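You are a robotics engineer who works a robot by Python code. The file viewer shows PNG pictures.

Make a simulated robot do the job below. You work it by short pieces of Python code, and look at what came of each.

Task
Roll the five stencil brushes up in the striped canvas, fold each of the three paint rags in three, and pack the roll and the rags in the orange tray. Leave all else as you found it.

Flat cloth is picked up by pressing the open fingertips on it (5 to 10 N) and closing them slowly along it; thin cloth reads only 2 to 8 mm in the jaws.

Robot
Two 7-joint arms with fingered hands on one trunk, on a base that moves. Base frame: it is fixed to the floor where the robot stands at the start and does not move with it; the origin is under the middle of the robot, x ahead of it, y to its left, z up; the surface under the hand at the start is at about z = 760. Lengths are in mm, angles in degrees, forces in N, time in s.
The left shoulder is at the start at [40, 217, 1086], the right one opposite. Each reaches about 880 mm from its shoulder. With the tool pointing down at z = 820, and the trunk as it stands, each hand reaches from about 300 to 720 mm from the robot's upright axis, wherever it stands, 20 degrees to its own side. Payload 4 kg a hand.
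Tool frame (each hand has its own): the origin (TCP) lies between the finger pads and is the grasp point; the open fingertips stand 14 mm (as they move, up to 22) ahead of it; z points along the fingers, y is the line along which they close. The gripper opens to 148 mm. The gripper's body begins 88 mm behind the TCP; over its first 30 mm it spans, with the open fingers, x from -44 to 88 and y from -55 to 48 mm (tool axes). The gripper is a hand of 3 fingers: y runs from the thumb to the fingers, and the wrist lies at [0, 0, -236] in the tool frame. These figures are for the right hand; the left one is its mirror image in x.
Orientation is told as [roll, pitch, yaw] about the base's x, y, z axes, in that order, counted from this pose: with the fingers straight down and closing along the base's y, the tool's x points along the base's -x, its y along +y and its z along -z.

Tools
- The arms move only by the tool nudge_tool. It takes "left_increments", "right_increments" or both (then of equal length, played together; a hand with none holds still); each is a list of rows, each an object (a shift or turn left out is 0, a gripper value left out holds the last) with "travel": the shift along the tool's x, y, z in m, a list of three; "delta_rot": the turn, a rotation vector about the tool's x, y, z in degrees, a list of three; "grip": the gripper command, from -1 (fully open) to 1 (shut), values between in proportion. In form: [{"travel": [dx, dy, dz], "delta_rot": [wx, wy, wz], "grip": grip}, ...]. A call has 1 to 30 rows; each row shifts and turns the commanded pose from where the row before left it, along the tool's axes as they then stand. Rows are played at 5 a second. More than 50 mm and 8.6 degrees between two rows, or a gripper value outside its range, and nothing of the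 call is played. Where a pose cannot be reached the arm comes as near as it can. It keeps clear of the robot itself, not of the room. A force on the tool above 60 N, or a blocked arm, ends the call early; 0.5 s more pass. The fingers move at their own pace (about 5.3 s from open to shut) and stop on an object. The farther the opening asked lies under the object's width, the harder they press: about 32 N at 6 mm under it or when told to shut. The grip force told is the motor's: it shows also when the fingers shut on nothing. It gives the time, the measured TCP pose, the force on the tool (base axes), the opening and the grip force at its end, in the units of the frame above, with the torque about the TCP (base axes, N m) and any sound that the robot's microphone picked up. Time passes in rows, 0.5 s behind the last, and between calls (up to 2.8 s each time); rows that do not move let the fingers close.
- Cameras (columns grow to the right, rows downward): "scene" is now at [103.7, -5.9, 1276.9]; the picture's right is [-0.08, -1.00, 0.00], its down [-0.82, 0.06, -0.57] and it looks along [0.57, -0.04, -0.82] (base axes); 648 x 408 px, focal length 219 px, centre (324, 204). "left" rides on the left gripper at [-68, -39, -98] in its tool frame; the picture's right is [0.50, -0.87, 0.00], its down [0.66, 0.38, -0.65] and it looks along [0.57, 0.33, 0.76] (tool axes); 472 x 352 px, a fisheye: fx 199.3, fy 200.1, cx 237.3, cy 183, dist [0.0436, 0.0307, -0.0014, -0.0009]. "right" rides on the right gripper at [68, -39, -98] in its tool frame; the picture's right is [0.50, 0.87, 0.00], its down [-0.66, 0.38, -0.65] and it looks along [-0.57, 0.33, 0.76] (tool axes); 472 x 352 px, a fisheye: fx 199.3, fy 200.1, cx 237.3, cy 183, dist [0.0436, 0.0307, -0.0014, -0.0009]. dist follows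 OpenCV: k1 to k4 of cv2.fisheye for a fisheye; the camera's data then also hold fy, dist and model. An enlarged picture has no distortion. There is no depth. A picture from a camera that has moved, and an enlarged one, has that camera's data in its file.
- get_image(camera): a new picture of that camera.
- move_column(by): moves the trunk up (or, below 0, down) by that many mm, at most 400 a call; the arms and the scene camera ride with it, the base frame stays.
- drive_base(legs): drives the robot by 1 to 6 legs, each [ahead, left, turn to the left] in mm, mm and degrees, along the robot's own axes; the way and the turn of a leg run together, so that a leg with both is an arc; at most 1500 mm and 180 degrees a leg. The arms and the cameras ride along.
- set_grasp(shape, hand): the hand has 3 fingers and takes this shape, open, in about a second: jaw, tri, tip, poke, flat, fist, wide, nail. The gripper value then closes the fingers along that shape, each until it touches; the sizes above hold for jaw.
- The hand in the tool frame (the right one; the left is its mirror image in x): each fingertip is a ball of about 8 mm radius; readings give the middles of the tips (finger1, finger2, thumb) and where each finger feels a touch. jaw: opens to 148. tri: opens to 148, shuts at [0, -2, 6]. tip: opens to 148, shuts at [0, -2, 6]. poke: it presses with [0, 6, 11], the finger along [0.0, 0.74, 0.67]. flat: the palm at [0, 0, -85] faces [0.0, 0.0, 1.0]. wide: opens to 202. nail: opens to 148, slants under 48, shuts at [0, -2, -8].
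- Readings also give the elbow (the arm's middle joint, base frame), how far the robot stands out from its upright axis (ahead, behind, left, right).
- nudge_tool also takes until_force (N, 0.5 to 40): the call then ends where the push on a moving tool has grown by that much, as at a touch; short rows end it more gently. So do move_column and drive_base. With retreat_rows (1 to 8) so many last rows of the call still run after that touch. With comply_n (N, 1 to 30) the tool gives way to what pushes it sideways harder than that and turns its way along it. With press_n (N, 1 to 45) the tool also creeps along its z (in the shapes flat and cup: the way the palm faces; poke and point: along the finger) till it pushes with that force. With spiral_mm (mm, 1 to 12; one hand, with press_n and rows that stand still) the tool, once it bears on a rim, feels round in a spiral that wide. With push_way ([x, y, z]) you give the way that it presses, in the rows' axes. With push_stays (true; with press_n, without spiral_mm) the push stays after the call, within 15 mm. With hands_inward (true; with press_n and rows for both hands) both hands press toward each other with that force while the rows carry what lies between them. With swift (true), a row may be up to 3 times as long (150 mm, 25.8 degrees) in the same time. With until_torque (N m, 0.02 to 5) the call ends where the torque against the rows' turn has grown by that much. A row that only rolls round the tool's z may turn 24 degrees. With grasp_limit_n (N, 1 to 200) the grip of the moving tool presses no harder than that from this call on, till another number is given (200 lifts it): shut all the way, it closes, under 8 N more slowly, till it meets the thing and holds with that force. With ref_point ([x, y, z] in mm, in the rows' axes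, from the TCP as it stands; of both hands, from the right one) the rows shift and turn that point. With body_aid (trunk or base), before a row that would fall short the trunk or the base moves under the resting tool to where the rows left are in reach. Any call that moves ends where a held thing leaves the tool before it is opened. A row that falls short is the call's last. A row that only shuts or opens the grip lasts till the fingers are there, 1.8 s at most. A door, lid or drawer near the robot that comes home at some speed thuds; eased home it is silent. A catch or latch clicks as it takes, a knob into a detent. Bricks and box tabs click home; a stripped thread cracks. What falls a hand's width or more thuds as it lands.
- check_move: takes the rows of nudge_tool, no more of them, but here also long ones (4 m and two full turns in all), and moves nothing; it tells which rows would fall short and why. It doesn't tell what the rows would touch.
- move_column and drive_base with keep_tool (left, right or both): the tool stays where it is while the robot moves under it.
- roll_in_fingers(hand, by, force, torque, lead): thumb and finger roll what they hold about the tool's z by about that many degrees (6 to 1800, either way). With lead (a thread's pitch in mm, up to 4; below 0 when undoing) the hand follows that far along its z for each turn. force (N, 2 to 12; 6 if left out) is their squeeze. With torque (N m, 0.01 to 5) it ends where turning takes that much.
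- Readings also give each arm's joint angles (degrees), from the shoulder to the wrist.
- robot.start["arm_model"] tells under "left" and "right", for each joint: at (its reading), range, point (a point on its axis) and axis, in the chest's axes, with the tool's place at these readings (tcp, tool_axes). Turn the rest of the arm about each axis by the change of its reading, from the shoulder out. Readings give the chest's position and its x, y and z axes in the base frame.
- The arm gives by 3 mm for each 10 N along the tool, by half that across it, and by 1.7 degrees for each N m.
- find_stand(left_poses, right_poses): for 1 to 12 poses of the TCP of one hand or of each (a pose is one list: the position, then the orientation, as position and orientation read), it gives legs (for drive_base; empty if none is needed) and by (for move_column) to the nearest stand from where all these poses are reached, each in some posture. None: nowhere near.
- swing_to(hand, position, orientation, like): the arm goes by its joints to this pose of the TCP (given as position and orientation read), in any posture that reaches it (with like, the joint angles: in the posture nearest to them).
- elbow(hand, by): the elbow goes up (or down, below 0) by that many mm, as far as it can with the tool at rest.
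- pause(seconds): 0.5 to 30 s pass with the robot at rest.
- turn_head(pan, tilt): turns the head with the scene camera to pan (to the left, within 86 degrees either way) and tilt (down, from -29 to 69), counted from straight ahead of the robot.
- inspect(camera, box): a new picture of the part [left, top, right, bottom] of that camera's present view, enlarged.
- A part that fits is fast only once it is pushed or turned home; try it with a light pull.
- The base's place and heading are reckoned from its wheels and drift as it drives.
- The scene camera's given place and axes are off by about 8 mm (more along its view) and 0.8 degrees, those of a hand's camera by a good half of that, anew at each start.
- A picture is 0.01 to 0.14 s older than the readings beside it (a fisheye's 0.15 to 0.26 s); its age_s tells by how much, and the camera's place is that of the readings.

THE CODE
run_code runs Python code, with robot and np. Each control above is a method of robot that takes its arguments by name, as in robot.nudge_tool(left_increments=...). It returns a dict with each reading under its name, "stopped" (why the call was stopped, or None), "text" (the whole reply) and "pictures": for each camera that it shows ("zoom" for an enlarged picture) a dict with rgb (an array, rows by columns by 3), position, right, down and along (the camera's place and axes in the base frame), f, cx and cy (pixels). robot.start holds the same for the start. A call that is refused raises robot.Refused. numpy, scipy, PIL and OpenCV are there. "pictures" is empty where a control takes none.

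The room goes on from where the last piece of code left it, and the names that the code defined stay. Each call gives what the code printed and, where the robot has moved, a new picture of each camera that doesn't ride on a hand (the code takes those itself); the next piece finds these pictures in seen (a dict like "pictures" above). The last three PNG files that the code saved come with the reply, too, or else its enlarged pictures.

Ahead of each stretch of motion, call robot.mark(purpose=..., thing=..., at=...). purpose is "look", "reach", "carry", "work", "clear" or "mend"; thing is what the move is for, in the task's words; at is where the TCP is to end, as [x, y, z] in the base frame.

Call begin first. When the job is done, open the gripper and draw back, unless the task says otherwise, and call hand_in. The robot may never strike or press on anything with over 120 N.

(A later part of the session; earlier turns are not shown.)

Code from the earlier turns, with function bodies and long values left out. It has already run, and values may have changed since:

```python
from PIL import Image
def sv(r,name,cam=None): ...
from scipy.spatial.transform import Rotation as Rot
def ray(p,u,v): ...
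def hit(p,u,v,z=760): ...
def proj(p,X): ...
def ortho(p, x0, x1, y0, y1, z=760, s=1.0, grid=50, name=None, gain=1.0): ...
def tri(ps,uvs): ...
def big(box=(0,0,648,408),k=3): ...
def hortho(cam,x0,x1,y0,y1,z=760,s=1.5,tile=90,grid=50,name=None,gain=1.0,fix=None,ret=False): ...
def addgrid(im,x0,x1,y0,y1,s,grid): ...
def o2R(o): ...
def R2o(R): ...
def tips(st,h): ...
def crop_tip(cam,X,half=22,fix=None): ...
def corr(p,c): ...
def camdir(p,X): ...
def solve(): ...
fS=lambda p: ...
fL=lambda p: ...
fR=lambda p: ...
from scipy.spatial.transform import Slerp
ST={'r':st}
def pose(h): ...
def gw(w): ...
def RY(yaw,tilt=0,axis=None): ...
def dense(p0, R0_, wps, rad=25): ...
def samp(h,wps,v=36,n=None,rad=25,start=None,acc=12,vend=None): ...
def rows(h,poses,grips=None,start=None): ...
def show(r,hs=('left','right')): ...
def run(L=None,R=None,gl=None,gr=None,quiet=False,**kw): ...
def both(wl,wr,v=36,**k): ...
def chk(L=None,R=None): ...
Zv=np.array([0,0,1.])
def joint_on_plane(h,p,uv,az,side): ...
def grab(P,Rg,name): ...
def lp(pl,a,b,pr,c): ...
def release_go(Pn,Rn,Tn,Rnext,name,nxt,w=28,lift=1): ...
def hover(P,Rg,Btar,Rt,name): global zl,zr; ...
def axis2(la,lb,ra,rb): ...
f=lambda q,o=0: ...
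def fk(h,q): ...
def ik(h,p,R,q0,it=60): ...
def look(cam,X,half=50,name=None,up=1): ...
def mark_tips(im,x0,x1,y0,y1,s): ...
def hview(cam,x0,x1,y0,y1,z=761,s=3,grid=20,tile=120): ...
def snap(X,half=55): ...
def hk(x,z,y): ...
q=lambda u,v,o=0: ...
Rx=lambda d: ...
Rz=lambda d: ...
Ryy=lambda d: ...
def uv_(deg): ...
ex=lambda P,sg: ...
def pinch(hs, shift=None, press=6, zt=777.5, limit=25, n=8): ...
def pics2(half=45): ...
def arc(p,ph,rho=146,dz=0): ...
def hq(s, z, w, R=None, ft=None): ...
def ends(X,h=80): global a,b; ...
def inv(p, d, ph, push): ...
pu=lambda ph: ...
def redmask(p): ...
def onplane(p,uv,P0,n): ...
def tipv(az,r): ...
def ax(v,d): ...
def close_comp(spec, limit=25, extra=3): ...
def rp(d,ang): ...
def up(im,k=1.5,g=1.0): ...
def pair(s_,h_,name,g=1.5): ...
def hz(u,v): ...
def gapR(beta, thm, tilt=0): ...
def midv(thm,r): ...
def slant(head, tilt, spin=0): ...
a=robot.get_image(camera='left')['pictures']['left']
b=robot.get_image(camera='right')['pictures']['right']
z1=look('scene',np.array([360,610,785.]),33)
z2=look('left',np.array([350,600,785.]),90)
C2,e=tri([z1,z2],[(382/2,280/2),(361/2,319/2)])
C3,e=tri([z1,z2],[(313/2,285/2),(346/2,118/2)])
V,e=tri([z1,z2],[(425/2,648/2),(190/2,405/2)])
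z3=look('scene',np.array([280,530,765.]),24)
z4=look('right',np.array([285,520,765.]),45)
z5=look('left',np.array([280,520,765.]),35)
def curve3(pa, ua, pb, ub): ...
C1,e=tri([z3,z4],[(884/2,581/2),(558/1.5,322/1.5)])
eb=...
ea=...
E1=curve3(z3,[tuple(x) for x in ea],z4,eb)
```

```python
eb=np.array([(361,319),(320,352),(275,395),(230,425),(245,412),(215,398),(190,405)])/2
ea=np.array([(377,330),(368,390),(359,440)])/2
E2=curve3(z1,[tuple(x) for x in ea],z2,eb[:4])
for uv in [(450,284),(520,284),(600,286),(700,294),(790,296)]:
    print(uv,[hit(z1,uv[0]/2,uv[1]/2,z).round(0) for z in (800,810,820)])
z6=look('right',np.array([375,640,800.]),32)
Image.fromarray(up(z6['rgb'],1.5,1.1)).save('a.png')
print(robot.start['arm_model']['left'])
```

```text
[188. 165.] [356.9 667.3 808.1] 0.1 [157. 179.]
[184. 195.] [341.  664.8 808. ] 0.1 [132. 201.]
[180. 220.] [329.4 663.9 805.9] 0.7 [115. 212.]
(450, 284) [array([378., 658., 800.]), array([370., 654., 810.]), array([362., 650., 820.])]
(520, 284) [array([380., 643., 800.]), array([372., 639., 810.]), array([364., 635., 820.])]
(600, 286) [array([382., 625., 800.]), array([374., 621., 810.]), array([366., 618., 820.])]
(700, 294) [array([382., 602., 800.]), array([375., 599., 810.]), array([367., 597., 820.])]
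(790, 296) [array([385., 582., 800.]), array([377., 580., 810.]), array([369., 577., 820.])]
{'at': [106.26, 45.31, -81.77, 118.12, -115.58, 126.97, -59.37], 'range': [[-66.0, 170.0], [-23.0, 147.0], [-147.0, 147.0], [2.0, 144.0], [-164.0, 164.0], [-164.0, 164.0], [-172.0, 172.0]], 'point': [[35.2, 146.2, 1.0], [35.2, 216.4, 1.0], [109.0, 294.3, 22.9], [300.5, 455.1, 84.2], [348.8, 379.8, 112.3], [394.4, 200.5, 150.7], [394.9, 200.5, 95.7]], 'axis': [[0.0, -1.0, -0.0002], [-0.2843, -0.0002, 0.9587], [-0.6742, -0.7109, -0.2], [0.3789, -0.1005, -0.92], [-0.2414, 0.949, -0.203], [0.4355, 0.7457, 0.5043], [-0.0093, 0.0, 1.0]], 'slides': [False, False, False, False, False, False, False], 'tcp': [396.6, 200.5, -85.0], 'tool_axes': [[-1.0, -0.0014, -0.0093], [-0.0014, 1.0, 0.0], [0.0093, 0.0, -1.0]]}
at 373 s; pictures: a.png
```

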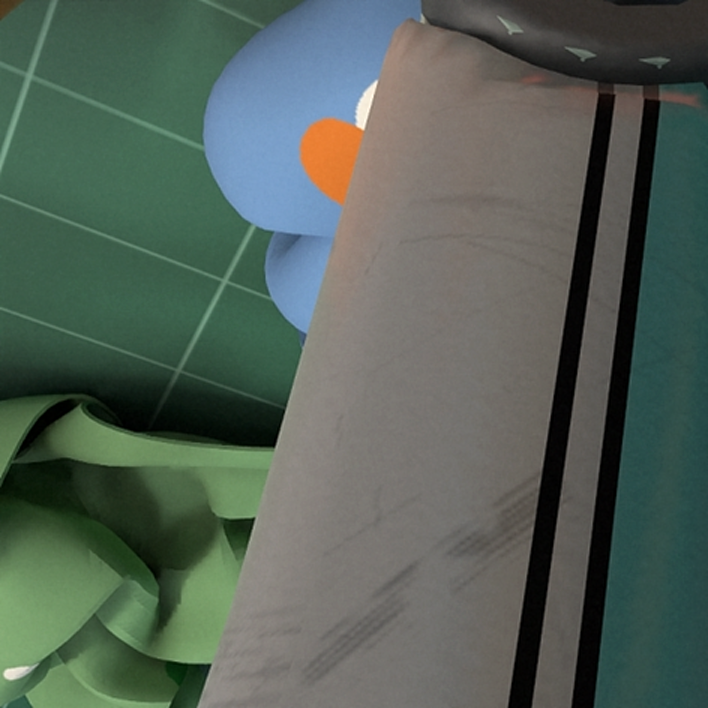

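```python
O_=np.array([297.,239,0]); HB=8.35; ub,wb=uv_(HB)
def B(u,w,z): return O_+u*ub+w*wb+np.array([0,0,z])
def toB(X): d=np.array(X,float)-O_; return np.array([d@ub,d@wb,d[2]])
def reach(h,p,R,back=0,left=0,dz=0,q0=None,pr=True):
    r=ST['r']; Ax=np.array(r['chest axes']).T; c=np.array(r['chest position'])-back*Ax[:,0]+left*Ax[:,1]+[0,0,dz]
    q,ep,er=ik(h,Ax.T@(np.array(p)-c),Ax.T@R,q0 if q0 is not None else r[h+'_joint angles'])
    el=fk(h,q)[2][3]
    if pr: print(h,np.round(toB(p)),'err',round(ep,1),round(er,1),'q',q.round(),'elbow(chest)',el.round())
    return q,ep,er
print(list(ST['r'].keys()))
for back in (70,100,130):
    print('back',back)
    reach('right',np.array([225,485,785.]),slant(20,45),back)
    reach('right',np.array([265,495,781.]),slant(20,45),back)
    reach('left',np.array([352,655,809.]),slant(-85,50),back)
    for u,z,t in [(150,1100,35),(120,1100,20),(200,1060,25),(110,970,0),(200,880,0),(15,790,25),(115,790,25)]:
        reach('right',B(u,215,z),slant(HB,t),back); reach('left',B(u,470,z),slant(HB,t),back)
```

```text
['stopped', 'text', 'time_s', 'left_position', 'left_orientation', 'left_contact_force', 'left_wrist_torque', 'left_width', 'left_gripper_force', 'left_shape', 'left_fingertips', 'left_joint angles', 'left_elbow', 'right_position', 'right_orientation', 'right_contact_force', 'right_wrist_torque', 'right_width', 'right_gripper_force', 'right_shape', 'right_fingertips', 'right_joint angles', 'right_elbow', 'trunk travel left (down, up)', 'robot x, y, heading', 'stands out', 'chest position', 'chest axes', 'head pan, tilt', 'pictures']
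back 70
right [-36. 254. 785.] err 14.1 7.8 q [ 118.  -20. -142.  137. -161.   82.  139.] elbow(chest) [344. -74. 138.]
right [  6. 258. 781.] err 13.1 7.0 q [ 117.  -16. -144.  131. -161.   76.  135.] elbow(chest) [354. -96. 135.]
left [115. 404. 809.] err 0.0 0.0 q [ 68.  45. -76.  83. -79.  73. -91.] elbow(chest) [295. 456. -96.]
right [ 150.  215. 1100.] err 0.0 0.0 q [ 123.   20.  -98.   97. -123.   98.   47.] elbow(chest) [ 332. -314.  192.]
left [ 150.  470. 1100.] err 0.0 0.0 q [ 124.   42.  -99.  106. -123.   97.   35.] elbow(chest) [279. 436. 163.]
right [ 120.  215. 1100.] err 0.0 0.0 q [ 124.   18.  -98.   88. -109.  105.   35.] elbow(chest) [ 331. -301.  201.]
left [ 120.  470. 1100.] err 0.0 0.0 q [ 127.   38. -102.   97. -110.  106.   24.] elbow(chest) [281. 419. 182.]
right [ 200.  215. 1060.] err 0.0 0.0 q [ 117.   15. -101.   78. -115.   96.   33.] elbow(chest) [ 357. -281.  164.]
left [ 200.  470. 1060.] err 0.0 0.0 q [ 119.   35. -103.   87. -115.   96.   23.] elbow(chest) [315. 399. 151.]
right [110. 215. 970.] err 0.0 0.0 q [ 110.   16. -101.   81. -103.  106.   29.] elbow(chest) [ 374. -287.  123.]
left [110. 470. 970.] err 0.0 0.0 q [ 114.   35. -106.   90. -105.  107.   19.] elbow(chest) [326. 404. 122.]
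right [200. 215. 880.] err 0.0 0.0 q [  99.    6. -105.   53. -106.  101.   13.] elbow(chest) [ 398. -226.   52.]
left [200. 470. 880.] err 0.0 0.0 q [ 101.   25. -108.   65. -106.   99.    7.] elbow(chest) [372. 347.  60.]
right [ 15. 215. 790.] err 0.0 0.0 q [  89.   21. -107.  128. -158.  103.   79.] elbow(chest) [ 387. -319.  -13.]
left [ 15. 470. 790.] err 0.0 0.0 q [  87.   49. -106.  137. -160.   96.   66.] elbow(chest) [296. 472. -21.]
right [115. 215. 790.] err 0.0 0.0 q [  90.   21. -105.  107. -147.   90.   67.] elbow(chest) [ 387. -319.   -8.]
left [115. 470. 790.] err 0.0 0.0 q [  88.   44. -104.  116. -147.   84.   56.] elbow(chest) [317. 450. -13.]
back 100
right [-36. 254. 785.] err 13.9 7.2 q [ 118.  -18. -144.  133. -161.   77.  138.] elbow(chest) [348. -87. 141.]
right [  6. 258. 781.] err 11.5 6.5 q [ 115.  -11. -144.  126. -161.   72.  129.] elbow(chest) [ 367. -129.  130.]
left [115. 404. 809.] err 0.0 0.0 q [ 69.  41. -76.  73. -79.  78. -96.] elbow(chest) [313. 434. -96.]
right [ 150.  215. 1100.] err 0.0 0.0 q [ 122.   18.  -99.   90. -122.   95.   43.] elbow(chest) [ 339. -304.  186.]
left [ 150.  470. 1100.] err 0.0 0.0 q [ 123.   39. -100.   99. -122.   95.   32.] elbow(chest) [291. 424. 161.]
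right [ 120.  215. 1100.] err 0.0 0.0 q [ 123.   16. -100.   81. -109.  104.   30.] elbow(chest) [ 338. -287.  195.]
left [ 120.  470. 1100.] err 0.0 0.0 q [ 126.   35. -103.   89. -110.  105.   20.] elbow(chest) [294. 404. 181.]
right [ 200.  215. 1060.] err 0.0 0.0 q [ 116.   12. -102.   69. -113.   95.   27.] elbow(chest) [ 364. -262.  156.]
left [ 200.  470. 1060.] err 0.0 0.0 q [ 118.   31. -103.   78. -114.   94.   19.] elbow(chest) [328. 380. 148.]
right [110. 215. 970.] err 0.0 0.0 q [ 110.   13. -103.   72. -103.  107.   22.] elbow(chest) [ 378. -269.  119.]
left [110. 470. 970.] err 0.0 0.0 q [ 113.   32. -107.   81. -104.  107.   13.] elbow(chest) [338. 385. 120.]
right [200. 215. 880.] err 0.0 0.0 q [  97.   -1. -106.   35. -106.  105.    0.] elbow(chest) [ 398. -182.   39.]
left [200. 470. 880.] err 0.0 0.0 q [ 100.   20. -108.   51. -105.  101.   -2.] elbow(chest) [385. 314.  52.]
right [ 15. 215. 790.] err 0.0 0.0 q [  89.   21. -106.  122. -155.   99.   75.] elbow(chest) [ 386. -323.  -11.]
left [ 15. 470. 790.] err 0.0 0.0 q [  87.   48. -105.  131. -156.   92.   63.] elbow(chest) [301. 468. -18.]
right [115. 215. 790.] err 0.0 0.0 q [  90.   20. -105.  100. -144.   86.   63.] elbow(chest) [ 389. -313.   -7.]
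left [115. 470. 790.] err 0.0 0.0 q [  89.   42. -104.  109. -144.   81.   53.] elbow(chest) [326. 439. -12.]
back 130
right [-36. 254. 785.] err 12.3 6.8 q [ 116.  -12. -144.  129. -161.   74.  131.] elbow(chest) [ 362. -123.  137.]
right [  6. 258. 781.] err 9.5 5.6 q [ 113.   -7. -144.  122. -161.   69.  124.] elbow(chest) [ 375. -155.  123.]
left [115. 404. 809.] err 0.0 0.0 q [  71.   36.  -76.   62.  -80.   83. -103.] elbow(chest) [333. 408. -94.]
right [ 150.  215. 1100.] err 0.0 0.0 q [ 120.   16. -100.   83. -121.   93.   39.] elbow(chest) [ 347. -291.  179.]
left [ 150.  470. 1100.] err 0.0 0.0 q [ 121.   36. -101.   91. -121.   92.   29.] elbow(chest) [304. 409. 159.]
right [ 120.  215. 1100.] err 0.0 0.0 q [ 122.   13. -101.   72. -109.  104.   24.] elbow(chest) [ 345. -270.  189.]
left [ 120.  470. 1100.] err 0.0 0.0 q [ 124.   32. -104.   81. -110.  104.   15.] elbow(chest) [307. 386. 179.]
right [ 200.  215. 1060.] err 0.0 0.0 q [ 114.    8. -102.   57. -112.   95.   20.] elbow(chest) [ 370. -238.  148.]
left [ 200.  470. 1060.] err 0.0 0.0 q [ 116.   27. -104.   68. -112.   93.   13.] elbow(chest) [342. 357. 144.]
right [110. 215. 970.] err 0.0 0.0 q [ 109.    9. -104.   61. -103.  109.   14.] elbow(chest) [ 383. -245.  113.]
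left [110. 470. 970.] err 0.0 0.0 q [ 111.   28. -108.   72. -104.  108.    7.] elbow(chest) [351. 362. 117.]
right [200. 215. 880.] err 7.4 1.9 q [  94.  -10. -110.   11. -103.  107.  -14.] elbow(chest) [ 389. -125.   19.]
left [200. 470. 880.] err 0.1 0.0 q [  97.   11. -109.   30. -105.  105.  -15.] elbow(chest) [397. 261.  36.]
right [ 15. 215. 790.] err 0.0 0.0 q [  89.   22. -106.  116. -152.   95.   72.] elbow(chest) [ 385. -324.  -10.]
left [ 15. 470. 790.] err 0.0 0.0 q [  88.   46. -105.  124. -152.   89.   60.] elbow(chest) [307. 461. -16.]
right [115. 215. 790.] err 0.0 0.0 q [  90.   18. -105.   93. -141.   82.   59.] elbow(chest) [ 391. -303.   -7.]
left [115. 470. 790.] err 0.0 0.0 q [  89.   40. -104.  101. -140.   78.   49.] elbow(chest) [335. 427. -11.]
at 373 s; pictures: none, as the robot has not moved
```

```python
for back,left,dz in [(90,0,0),(90,0,-100),(90,60,0),(90,60,-60)]:
    print('back',back,'left',left,'dz',dz)
    for hd,t in [(20,35),(20,45),(35,40),(35,50),(50,45),(50,55),(65,55)]:
        q,ep,er=reach('right',np.array([240,490,785.]),slant(hd,t),back,left,dz,pr=False)
        print('   ',hd,t,round(ep,1),round(er,1),q.round())
```

```text
back 90 left 0 dz 0
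    20 35 1.7 1.0 [ 114.   -5. -140.  132. -161.   72.  125.]
    20 45 13.2 7.0 [ 118.  -17. -144.  132. -161.   77.  137.]
    35 40 13.3 7.5 [ 106.   12. -129.  132. -161.   72.   93.]
    35 50 27.9 15.9 [ 110.    6. -132.  131. -161.   71.  100.]
    50 45 14.0 7.9 [  71.   38.  -93.  132. -161.   72.   39.]
    50 55 18.6 10.6 [  23.   35.  -43.  132. -161.   71.   -4.]
    65 55 0.6 0.4 [  28.   36.  -50.  132. -161.   71.   -7.]
back 90 left 0 dz -100
    20 35 0.0 0.0 [ 100.   16. -102.  137. -158.  108.   77.]
    20 45 4.2 0.9 [ 124.   -2. -132.  141. -161.   83.  122.]
    35 40 2.1 0.4 [ 104.   21. -111.  141. -161.   89.   77.]
    35 50 15.8 7.9 [ 116.   16. -123.  141. -161.   78.   94.]
    50 45 5.1 1.5 [  94.   33. -102.  141. -161.   78.   56.]
    50 55 14.9 7.4 [  72.   41.  -79.  141. -161.   78.   36.]
    65 55 0.0 0.0 [  77.   45.  -91.  141. -160.   59.   38.]
back 90 left 60 dz 0
    20 35 7.7 4.2 [ 111.   10. -138.  136. -161.   74.  111.]
    20 45 21.2 11.4 [ 117.   -4. -144.  136. -161.   76.  126.]
    35 40 15.5 8.5 [  94.   34. -117.  136. -161.   74.   69.]
    35 50 27.7 15.2 [  54.   49.  -73.  136. -161.   74.   32.]
    50 45 9.4 5.2 [  51.   48.  -71.  136. -161.   74.   20.]
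    50 55 10.6 5.8 [  13.   37.  -30.  136. -161.   74.  -12.]
    65 55 0.0 0.0 [  55.   55.  -85.  133. -161.   43.   25.]
back 90 left 60 dz -60
    20 35 4.1 0.8 [ 104.   23. -119.  141. -161.   93.   88.]
    20 45 16.0 7.3 [ 121.    5. -138.  141. -161.   78.  118.]
    35 40 10.9 4.0 [ 103.   33. -118.  141. -161.   78.   73.]
    35 50 23.4 11.5 [  91.   42. -103.  141. -161.   78.   59.]
    50 45 8.8 2.2 [  70.   47.  -84.  141. -161.   78.   33.]
    50 55 12.5 5.1 [  34.   45.  -46.  141. -161.   78.    7.]
    65 55 0.0 0.0 [  72.   56.  -94.  139. -158.   45.   33.]
at 373 s; pictures: none, as the robot has not moved
```

```python
Rr=slant(12,28); Rl=slant(-84,50)
def tcp(c,R): return np.array(c,float)-6*R[:,2]
gr_=tcp((266,495,777),Rr); gl_=tcp((354,651,805),Rl)
pr_=gr_+[-26,-5,14]; pl_=gl_+[-4,42,8]
reach('right',pr_,Rr,90);reach('right',gr_,Rr,90);reach('left',pl_,Rl,90)
robot.mark(purpose='reach',thing='blue paint rag',at=[float(x) for x in gl_])
r=robot.drive_base(legs=[[-90,0,0]]); ST['r']=r; show(r); print(r['robot x, y, heading'])
L,R=both([(pl_+[-8,14,25],Rl),(pl_,Rl)],[(pr_+[-4,-14,35],Rr),(pr_,Rr)],v=34)
t=chk(L,R)
```

```text
right [-23. 256. 796.] err 0.0 0.0 q [  90.   13. -108.  129. -161.  106.   83.] elbow(chest) [ 397. -272.   -6.]
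right [  4. 258. 782.] err 0.0 0.0 q [  88.   14. -108.  123. -161.  103.   79.] elbow(chest) [ 396. -279.  -20.]
left [119. 446. 817.] err 0.0 0.0 q [  70.   46.  -76.   74.  -78.   80. -100.] elbow(chest) [296. 459. -87.]
left [260.6, 687.4, 887.9] [0.2, 0.2, 80.9] F [0.4, -0.1, -0.6] w 29.8 gf 0.0 tips [[-20.2, 11.9, 6.6], [19.6, 12.2, 6.2], [-0.3, -24.1, 6.0]]
right [275.0, 357.8, 890.2] [0.2, 0.2, 110.8] F [-0.1, -0.8, 0.0] w 28.8 gf 0.1 tips [[20.0, 12.0, 5.8], [-19.4, 12.1, 6.0], [0.6, -22.9, 5.4]]
 t 374.6 stopped None 
[-177.9, 448.7, 7.9]
every row is in reach
left fingertips at the last pose, as now bent (base frame): [[369.0, 703.0, 805.0], [329.0, 699.0, 805.0], [351.0, 678.0, 832.0]]
right fingertips at the last pose, as now bent (base frame): [[233.0, 468.0, 786.0], [225.0, 507.0, 786.0], [259.0, 494.0, 802.0]]
at 375 s; pictures: scene
```

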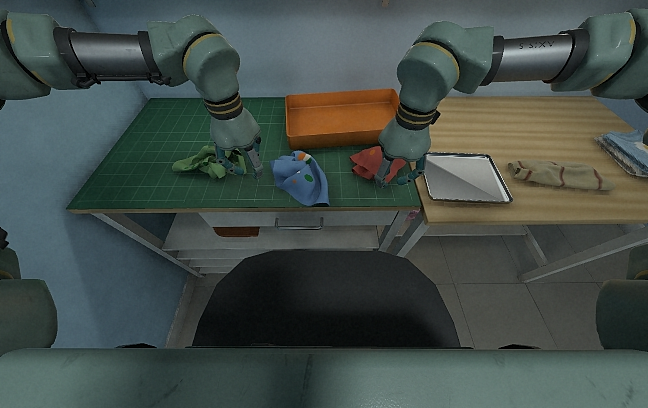

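```python
r=run(L,R,gl=gw(32),gr=gw(38))
hl=look('left',np.array([355,660,805.]),75); hr=look('right',np.array([265,500,775.]),75)
Image.fromarray(np.hstack([up(hl['rgb'],1.4,1.1),up(hr['rgb'],1.4,1.1)])).save('a.png')
zs=look('scene',np.array([320,590,785.]),42); Image.fromarray(up(zs['rgb'],2,1.6)).save('b.png')
print(tips(r,'left').round(1),tips(r,'right').round(1))
for nm,X,p in [('C2',C2,hl),('C3',C3,hl),('C1',C1,hr),('arch',E1[2],hr)]: print(nm,(proj(p,X)[0]*1.4).round(),(proj(zs,X)[0]*2).round())
```

```text
left [349.2, 697.7, 817.1] [-50.1, -0.2, 6.2] F [0.0, 0.9, -2.2] w 30.4 gf 0.1 tips [[-20.2, 11.9, 6.6], [20.7, 12.2, 6.2], [-0.3, -24.1, 6.0]]
right [236.7, 489.0, 796.4] [-28.0, 0.2, 101.9] F [0.0, -1.6, 1.4] w 36.2 gf 0.2 tips [[22.9, 13.5, 6.6], [-23.7, 14.9, 6.2], [-0.3, -27.3, 5.4]]
 t 379.2 stopped None {"left joints allow a turn about the tool's z of": [70.0, -300.0], "right joints allow a turn about the tool's z of": [90.0, -310.0]}
[[369.1 702.4 803.8]
 [328.3 698.5 803.7]
 [351.6 677.8 831.7]] [[232.8 464.7 784.3]
 [221.8 510.  783.8]
 [262.7 494.8 804.4]]
C2 [267. 323.] [422. 212.]
C3 [  9. 328.] [368. 229.]
C1 [435. 341.] [956. 670.]
arch [339. 453.] [890. 628.]
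at 379 s; pictures: scene, a.png, b.png
```

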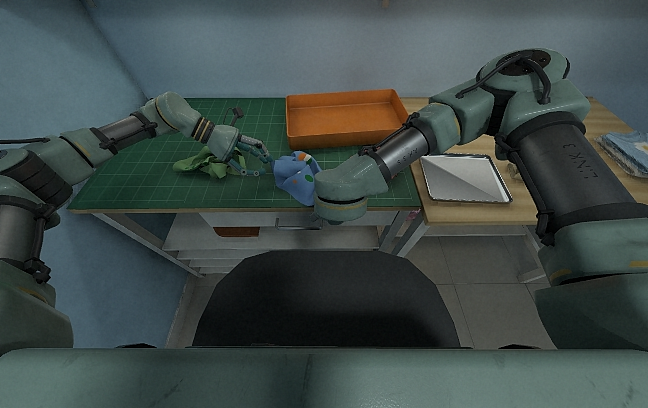

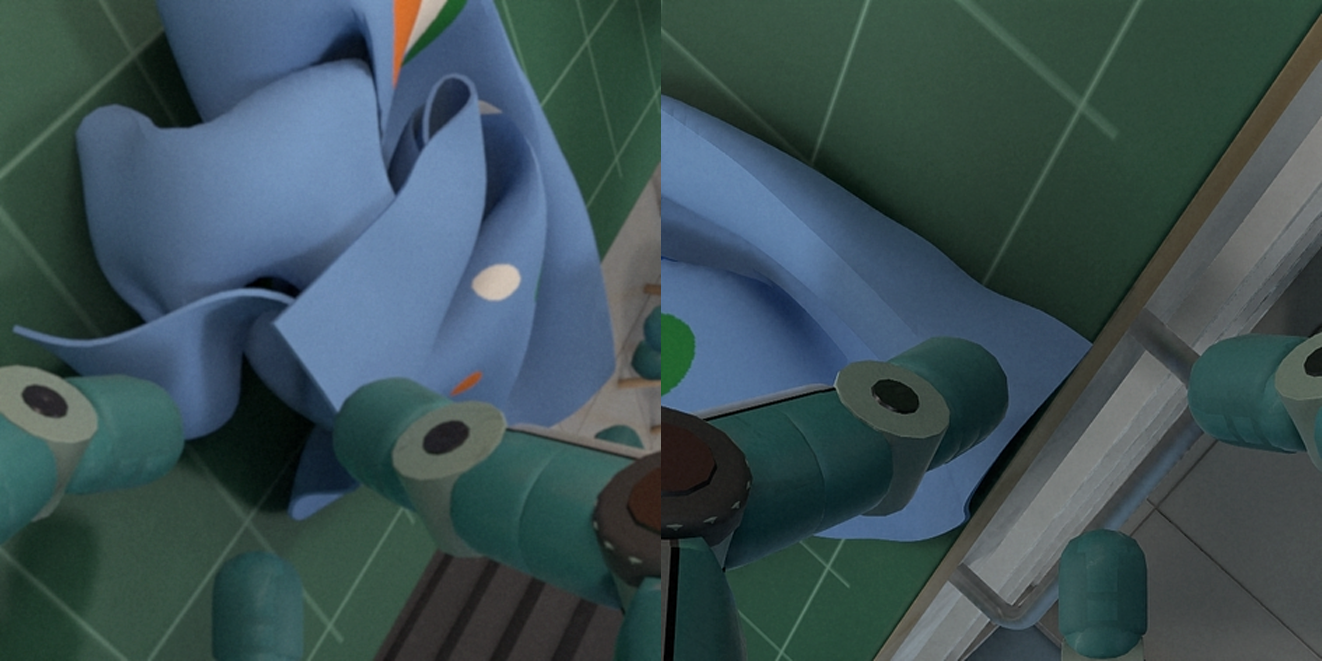

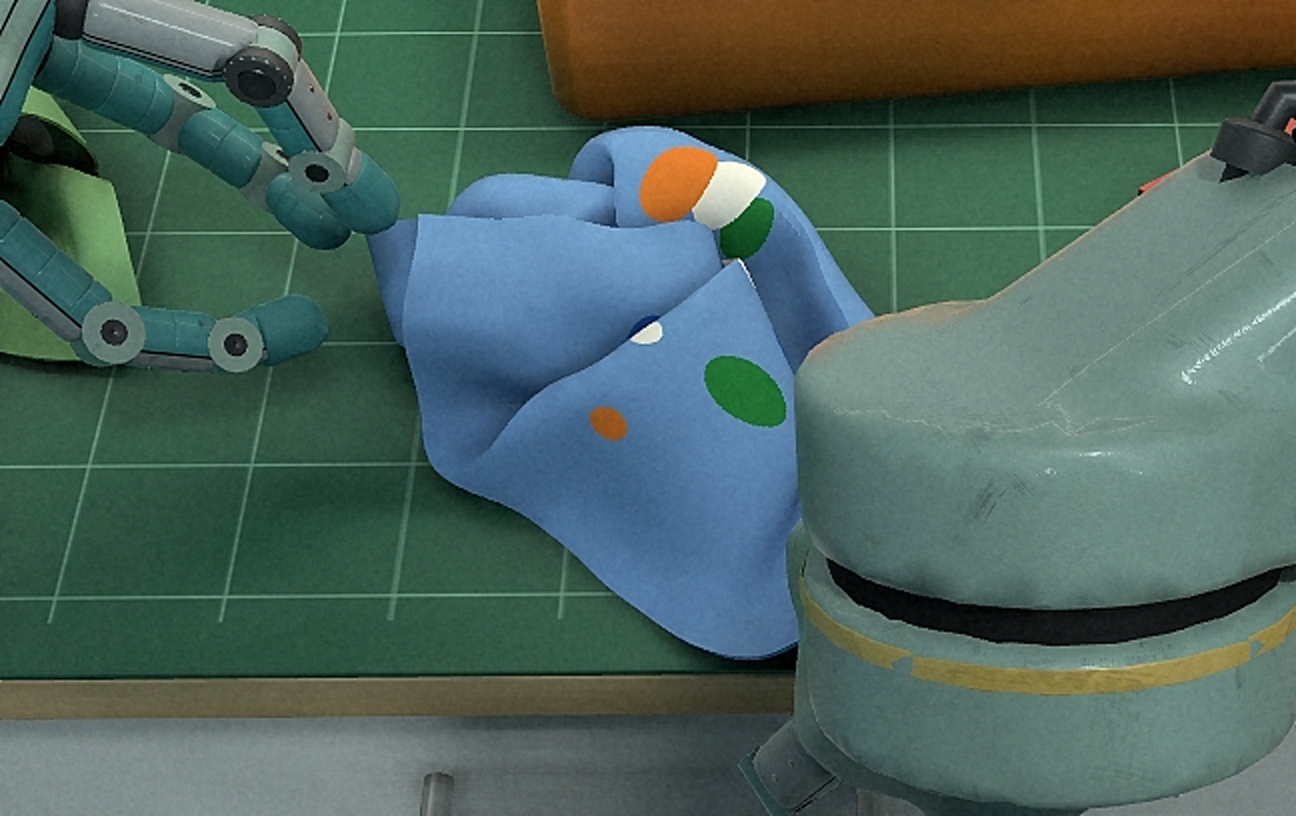

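```python
C2,e=tri([hl,zs,z2],[(274/1.4,322/1.4),(418/2,214/2),(361/2,319/2)]); print('C2',C2.round(1),e)
E3=curve3(z2,[(346/2,118/2),(340/2,170/2),(352/2,215/2),(372/2,255/2),(384/2,300/2)],hl,np.array([(15,328),(70,342),(150,325),(220,295),(260,290),(295,298)])/1.4)
print('e2'); E4=curve3(zs,[(450/2,216/2),(500/2,216/2),(560/2,214/2),(610/2,221/2)],hl,np.array([(274,322),(330,265),(392,200),(425,140)])/1.4)
print('e1'); E5=curve3(zs,[(413/2,260/2),(406/2,310/2)],hl,np.array([(274,322),(300,365),(335,415)])/1.4)
```

```text
C2 [370.4 669.6 809.4] [array([-2.8,  1.9]), array([ 1.5, -1.5]), array([-1.6,  0.8])]
[173.  59.] [390.3 699.5 783.7] 0.0 [ 11. 234.]
[170.  85.] [383.8 693.4 790.7] 0.0 [ 59. 242.]
[176. 108.] [381.2 686.3 798.5] 0.0 [102. 233.]
[186. 128.] [380.7 679.8 807.5] 0.1 [143. 217.]
[192. 150.] [378.1 672.3 813.6] 0.0 [185. 207.]
e2
[225. 108.] [370.3 660.7 808.6] 0.1 [211. 214.]
[250. 108.] [371.6 645.3 809.5] 0.2 [245. 180.]
[280. 107.] [373.7 626.9 810.8] 0.1 [282. 140.]
[305. 110.] [375.8 612.2 807.8] 0.2 [297. 112.]
e1
[206. 130.] [348.7 666.  811.1] 0.1 [238. 295.]
[203. 155.] [340.4 663.1 802.9] 26.4 [239. 296.]
at 379 s; pictures: none, as the robot has not moved
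```

```python
gl_=tcp((350,652,805.5),Rl); gr_=tcp((267,495.5,777.5),Rr)
L,R=both([(gl_+[-3.5,30,1.5],Rl),(gl_,Rl)],[(gr_+[-12,-2.5,3],Rr),(gr_,Rr)],v=9,acc=4,rad=8)
r=run(L,R,gl=gw(26.5),gr=gw(38),until_force=8)
hl=look('left',pose('left')[0],60); hr=look('right',pose('right')[0],65)
Image.fromarray(np.hstack([up(hl['rgb'],1.4,1.1),up(hr['rgb'],1.4,1.1)])).save('a.png')
zs=look('scene',np.array([350,650,805.]),20); Image.fromarray(up(zs['rgb'],1.5,1.6)).save('b.png')
print(tips(r,'left').round(1),tips(r,'right').round(1))
```

```text
left [349.3, 656.2, 809.7] [-49.7, 0.4, 5.7] F [-0.5, 0.0, -3.0] w 25.8 gf 0.0 tips [[-17.3, 10.2, 6.6], [18.6, 11.0, 5.8], [-0.5, -20.6, 6.2]]
right [264.2, 494.7, 782.6] [-27.9, -0.2, 102.0] F [0.0, -1.3, 1.5] w 36.2 gf 0.0 tips [[22.9, 13.5, 6.6], [-23.7, 14.9, 6.2], [-0.3, -27.3, 5.4]]
 t 381.6 stopped None {"left joints allow a turn about the tool's z of": [80.0, -300.0], "right joints allow a turn about the tool's z of": [90.0, -300.0]}
[[366.3 659.5 797.5]
 [330.4 657.  797.7]
 [351.7 638.3 821.4]] [[260.3 470.5 770.4]
 [249.2 515.8 770.2]
 [290.2 500.5 790.6]]
at 382 s; pictures: scene, a.png, b.png
```

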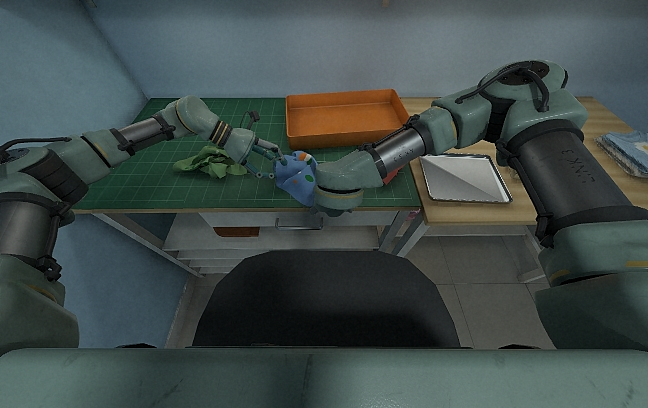

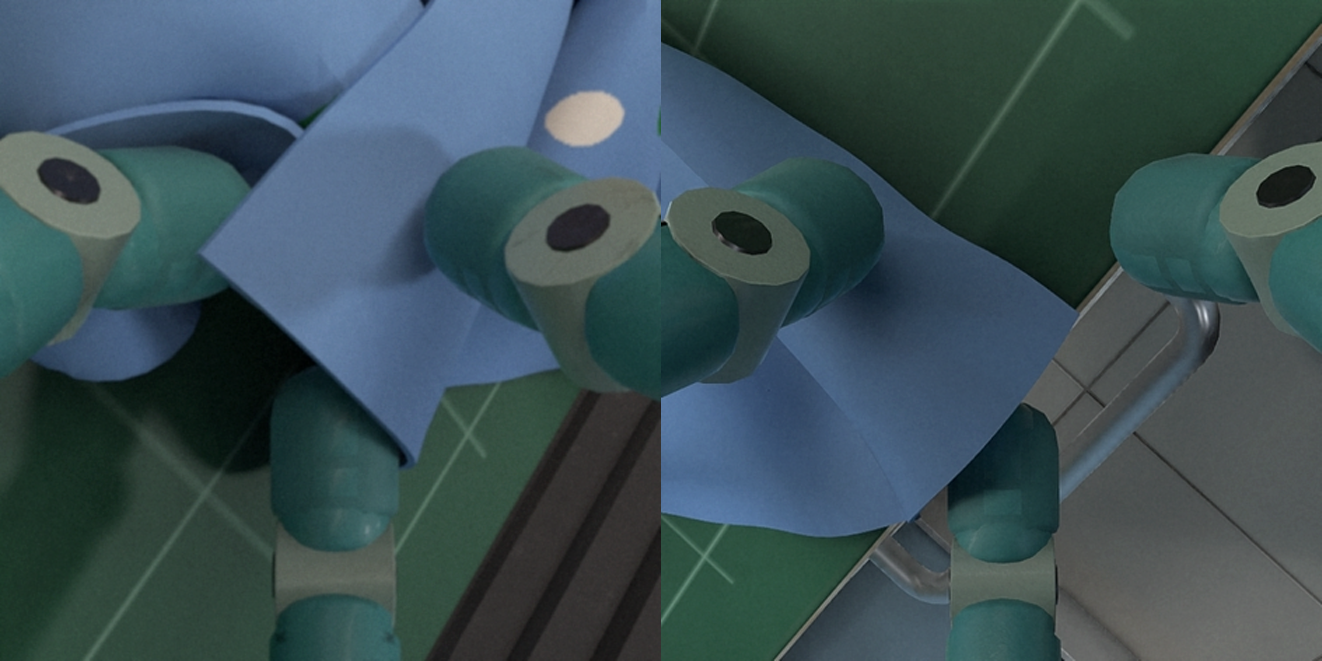

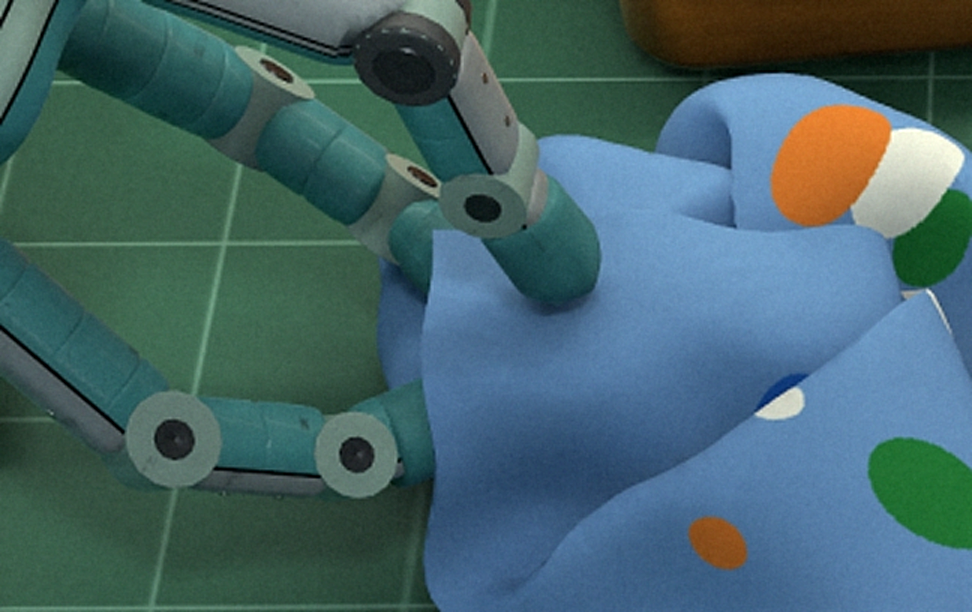

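```python
def closeh(sh,n=8,k=5,limit=25):
    a={}
    for h,s in sh.items():
        R=pose(h)[1]; s=np.array(s,float)
        a[h+'_increments']=[{'travel':[float(x) for x in R.T@s/k/1000] if i<k else [0,0,0],'grip':1} for i in range(n)]
    r=robot.nudge_tool(**a,grasp_limit_n=limit); ST['r']=r; show(r,list(sh)); return r
r=closeh({'left':(3,0,3),'right':(3,2,1)})
hl=look('left',pose('left')[0],60); hr=look('right',pose('right')[0],65)
Image.fromarray(np.hstack([up(hl['rgb'],1.4,1.1),up(hr['rgb'],1.4,1.1)])).save('a.png')
```

```text
left [352.2, 656.4, 812.4] [-49.7, 0.4, 5.7] F [0.1, 0.1, -2.5] w 0.0 gf 24.8 tips [[-7.9, 7.8, 7.1], [6.9, 7.9, 6.8], [-0.8, -6.4, 6.7]]
right [267.2, 497.1, 784.1] [-27.9, -0.2, 102.0] F [-0.5, -1.5, 1.2] w 0.0 gf 25.1 tips [[5.0, 2.6, 6.9], [-8.3, 5.5, 7.0], [-0.8, -4.7, 7.4]]
 t 385.0 stopped None {'left_mean force': [-0.05, 0.54, -2.41], 'right_mean force': [-0.3, -1.51, 1.27], "left joints allow a turn about the tool's z of": [80.0, -300.0], "right joints allow a turn about the tool's z of": [100.0, -300.0]}
at 388 s; pictures: scene, a.png
```

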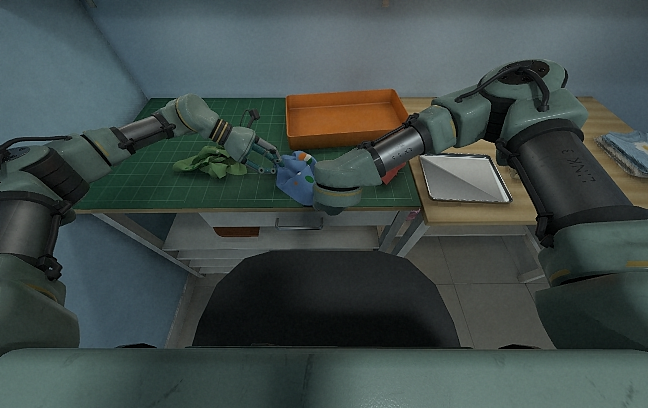

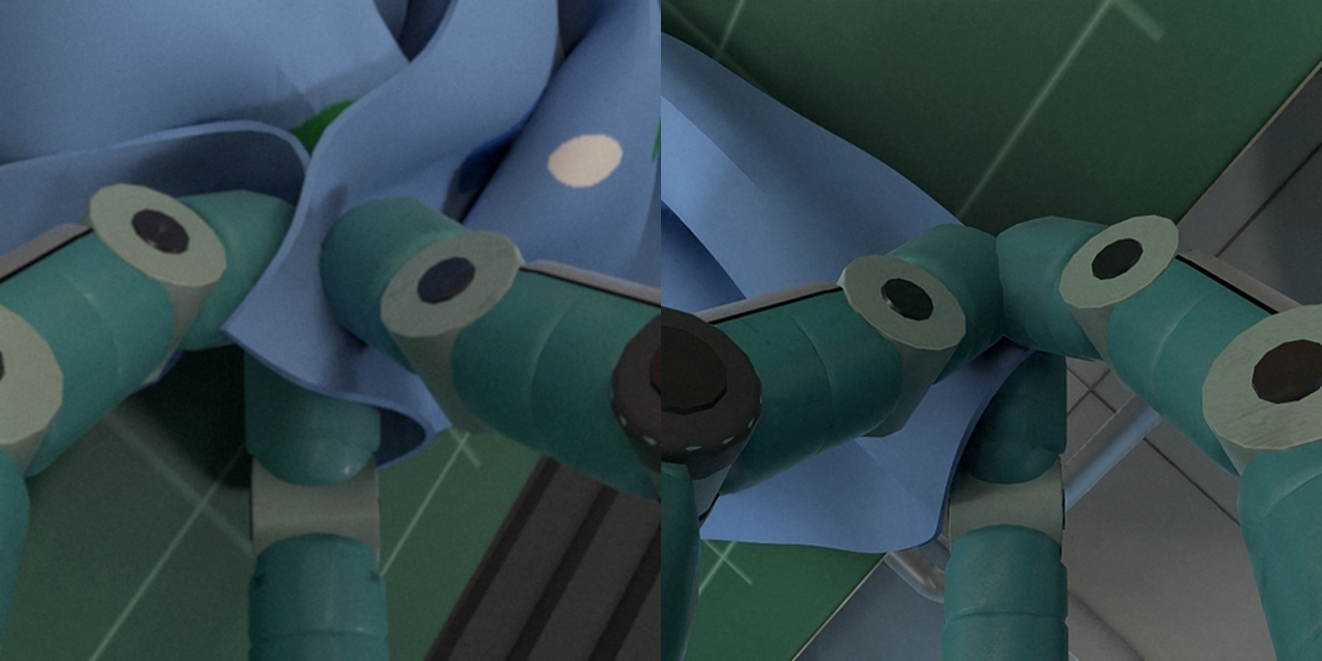

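```python
Rh=slant(HB,15)
pl,Rl0=pose('left'); pr,Rr0=pose('right')
def mixR(Ra,Rb,t): return Slerp([0,1],Rot.from_matrix([Ra,Rb]))(t).as_matrix()
wl=[(B(118,418,880),mixR(Rl0,Rh,0.2)),(B(100,455,1010),mixR(Rl0,Rh,0.8)),(B(95,462,1090),Rh)]
wr=[(B(30,252,865),mixR(Rr0,Rh,0.3)),(B(80,240,1005),mixR(Rr0,Rh,0.8)),(B(95,237,1090),Rh)]
L,R=both(wl,wr,v=28)
print(len(L),[round(np.linalg.norm(a[0]-b[0])) for a,b in zip(L,R)])
t=chk(L,R)
if 'every row' in t:
    robot.mark(purpose='work',thing='blue paint rag',at=[float(x) for x in wl[-1][0]])
    r=run(L,R)
    snap(B(95,350,950),75)
```

```text
20 [183, 185, 187, 190, 192, 192, 193, 194, 196, 198, 201, 204, 208, 212, 216, 218, 221, 223, 224, 225]
every row is in reach
left fingertips at the last pose, as now bent (base frame): [[316.0, 717.0, 1082.0], [317.0, 702.0, 1081.0], [330.0, 711.0, 1085.0]]
right fingertips at the last pose, as now bent (base frame): [[355.0, 482.0, 1083.0], [350.0, 495.0, 1082.0], [362.0, 488.0, 1085.0]]
left [322.8, 710.1, 1090.3] [-15.4, 0.2, 98.5] F [-1.5, -0.2, -1.6] w 0.0 gf 25.3 tips [[-8.5, 6.1, 6.5], [5.3, 7.1, 6.1], [-0.8, -6.4, 6.7]]
right [355.2, 487.7, 1089.9] [-15.4, -0.1, 98.7] F [-0.4, -1.4, 0.2] w 0.0 gf 25.1 tips [[5.0, 2.6, 6.9], [-8.3, 5.5, 7.0], [-0.8, -4.7, 7.4]]
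 t 396.1 stopped None {"left joints allow a turn about the tool's z of": [190.0, -180.0], "right joints allow a turn about the tool's z of": [170.0, -200.0]}
at 397 s; pictures: scene, a.png, b.png
```

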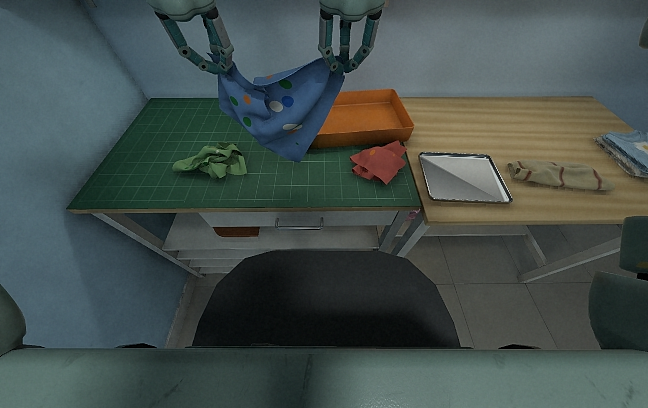

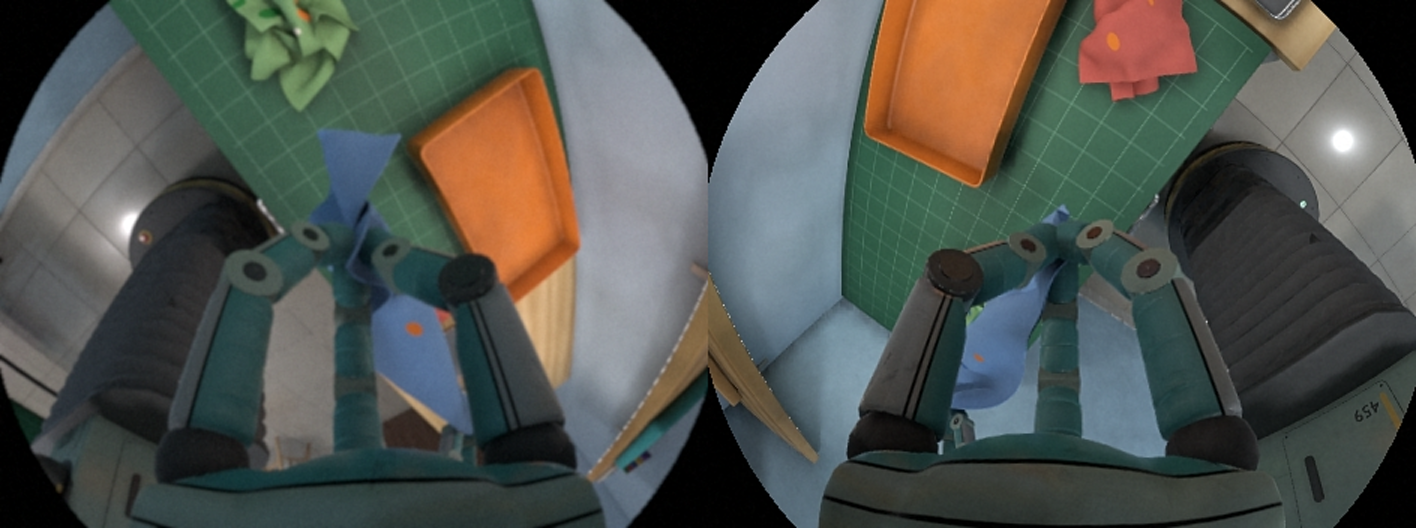

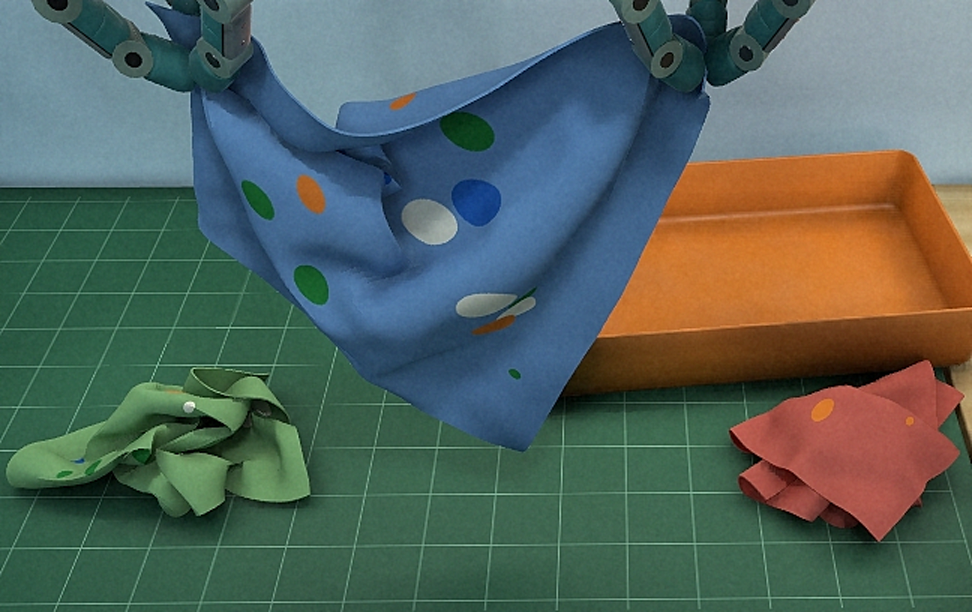

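```python
zs=look('scene',B(95,375,1020),36); Image.fromarray(up(zs['rgb'],2,1.7)).save('a.png')
hl=look('left',B(100,400,980),90); Image.fromarray(up(hl['rgb'],1.8,1.2)).save('b.png')
hr=look('right',B(100,370,1010),60); Image.fromarray(up(hr['rgb'],1.8,1.2)).save('c.png')
```

```text
at 397 s; pictures: a.png, b.png, c.png
```

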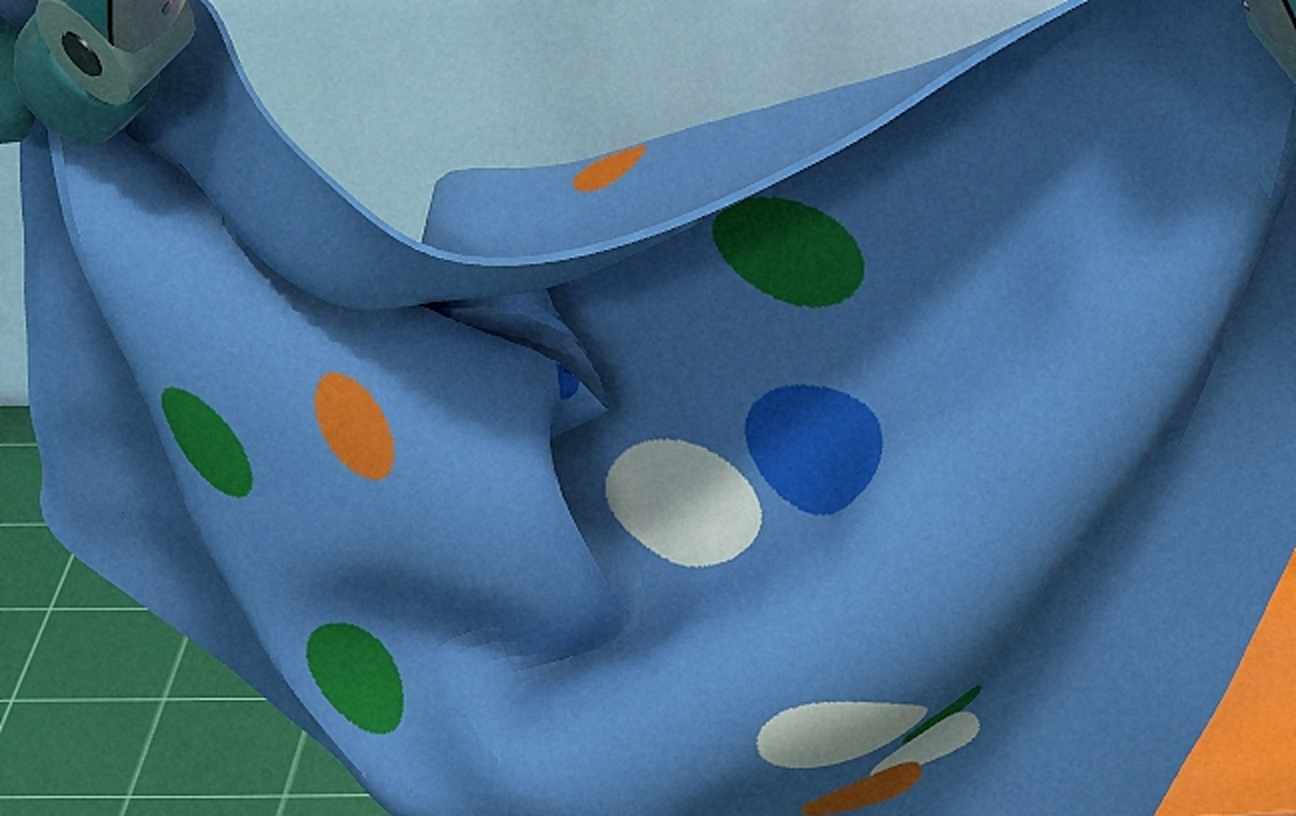

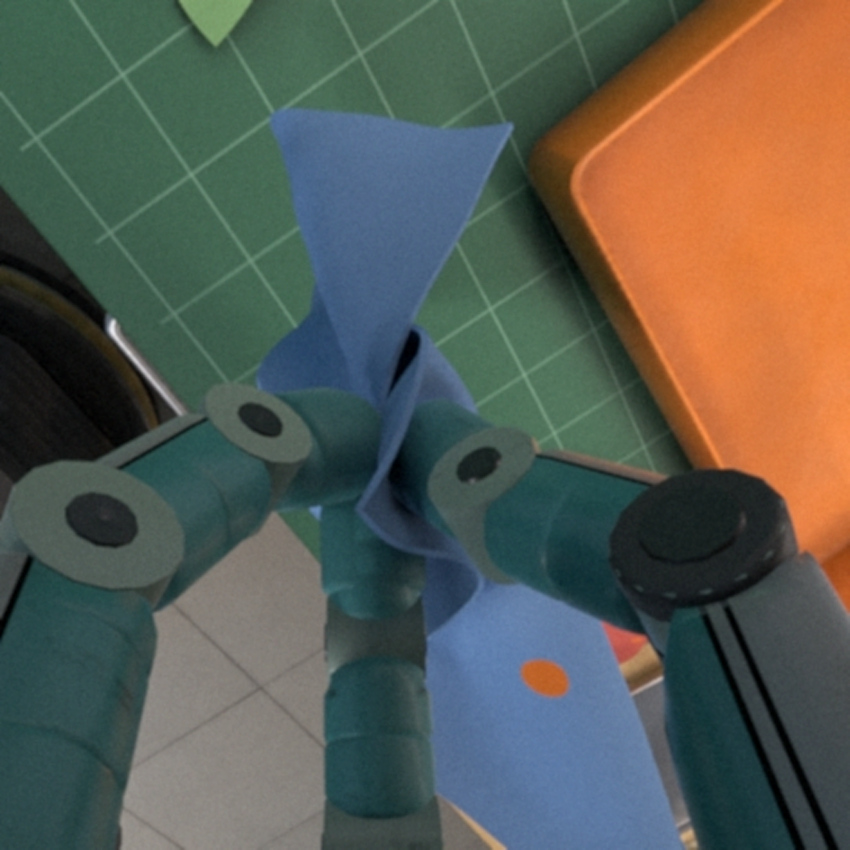

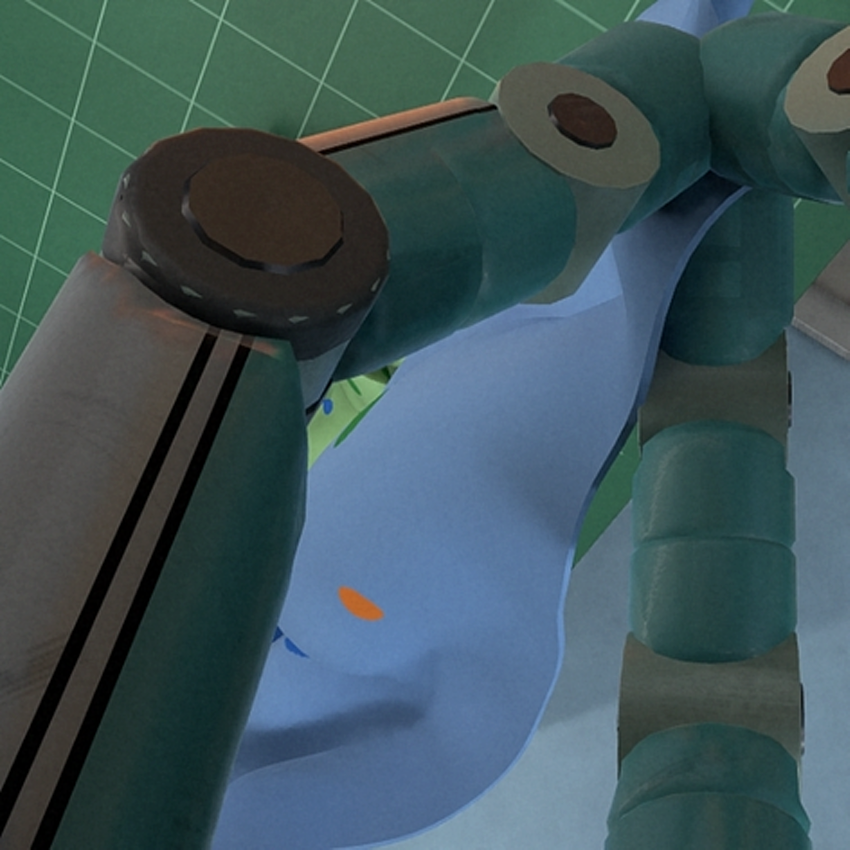

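```python
Rside=ax(ub,-68)@slant(HB,5)
print(Rside[:,2].round(2))
pr1=B(95,262,1130)
def arc(a,d=238): return pr1+d*(np.cos(np.radians(a))*wb-np.sin(np.radians(a))*Zv)
pl,Rl0=pose('left')
wl=[(arc(30,232),mixR(Rl0,Rside,0.3)),(arc(55,238),mixR(Rl0,Rside,0.68)),(arc(79,246),Rside)]
L,R=both(wl,[(pr1,Rh)],v=30)
print(len(L),[round(np.linalg.norm(a[0]-b[0])) for a,b in zip(L,R)], toB(wl[-1][0]).round())
t=chk(L,R)
```

```text
[ 0.22 -0.9  -0.37]
14 [224, 224, 226, 230, 232, 228, 226, 227, 230, 231, 233, 239, 244, 246] [ 95. 309. 889.]
every row is in reach
left fingertips at the last pose, as now bent (base frame): [[340.0, 554.0, 878.0], [340.0, 550.0, 890.0], [353.0, 554.0, 886.0]]
right fingertips at the last pose, as now bent (base frame): [[353.0, 507.0, 1123.0], [348.0, 519.0, 1122.0], [360.0, 513.0, 1125.0]]
at 397 s; pictures: scene
```

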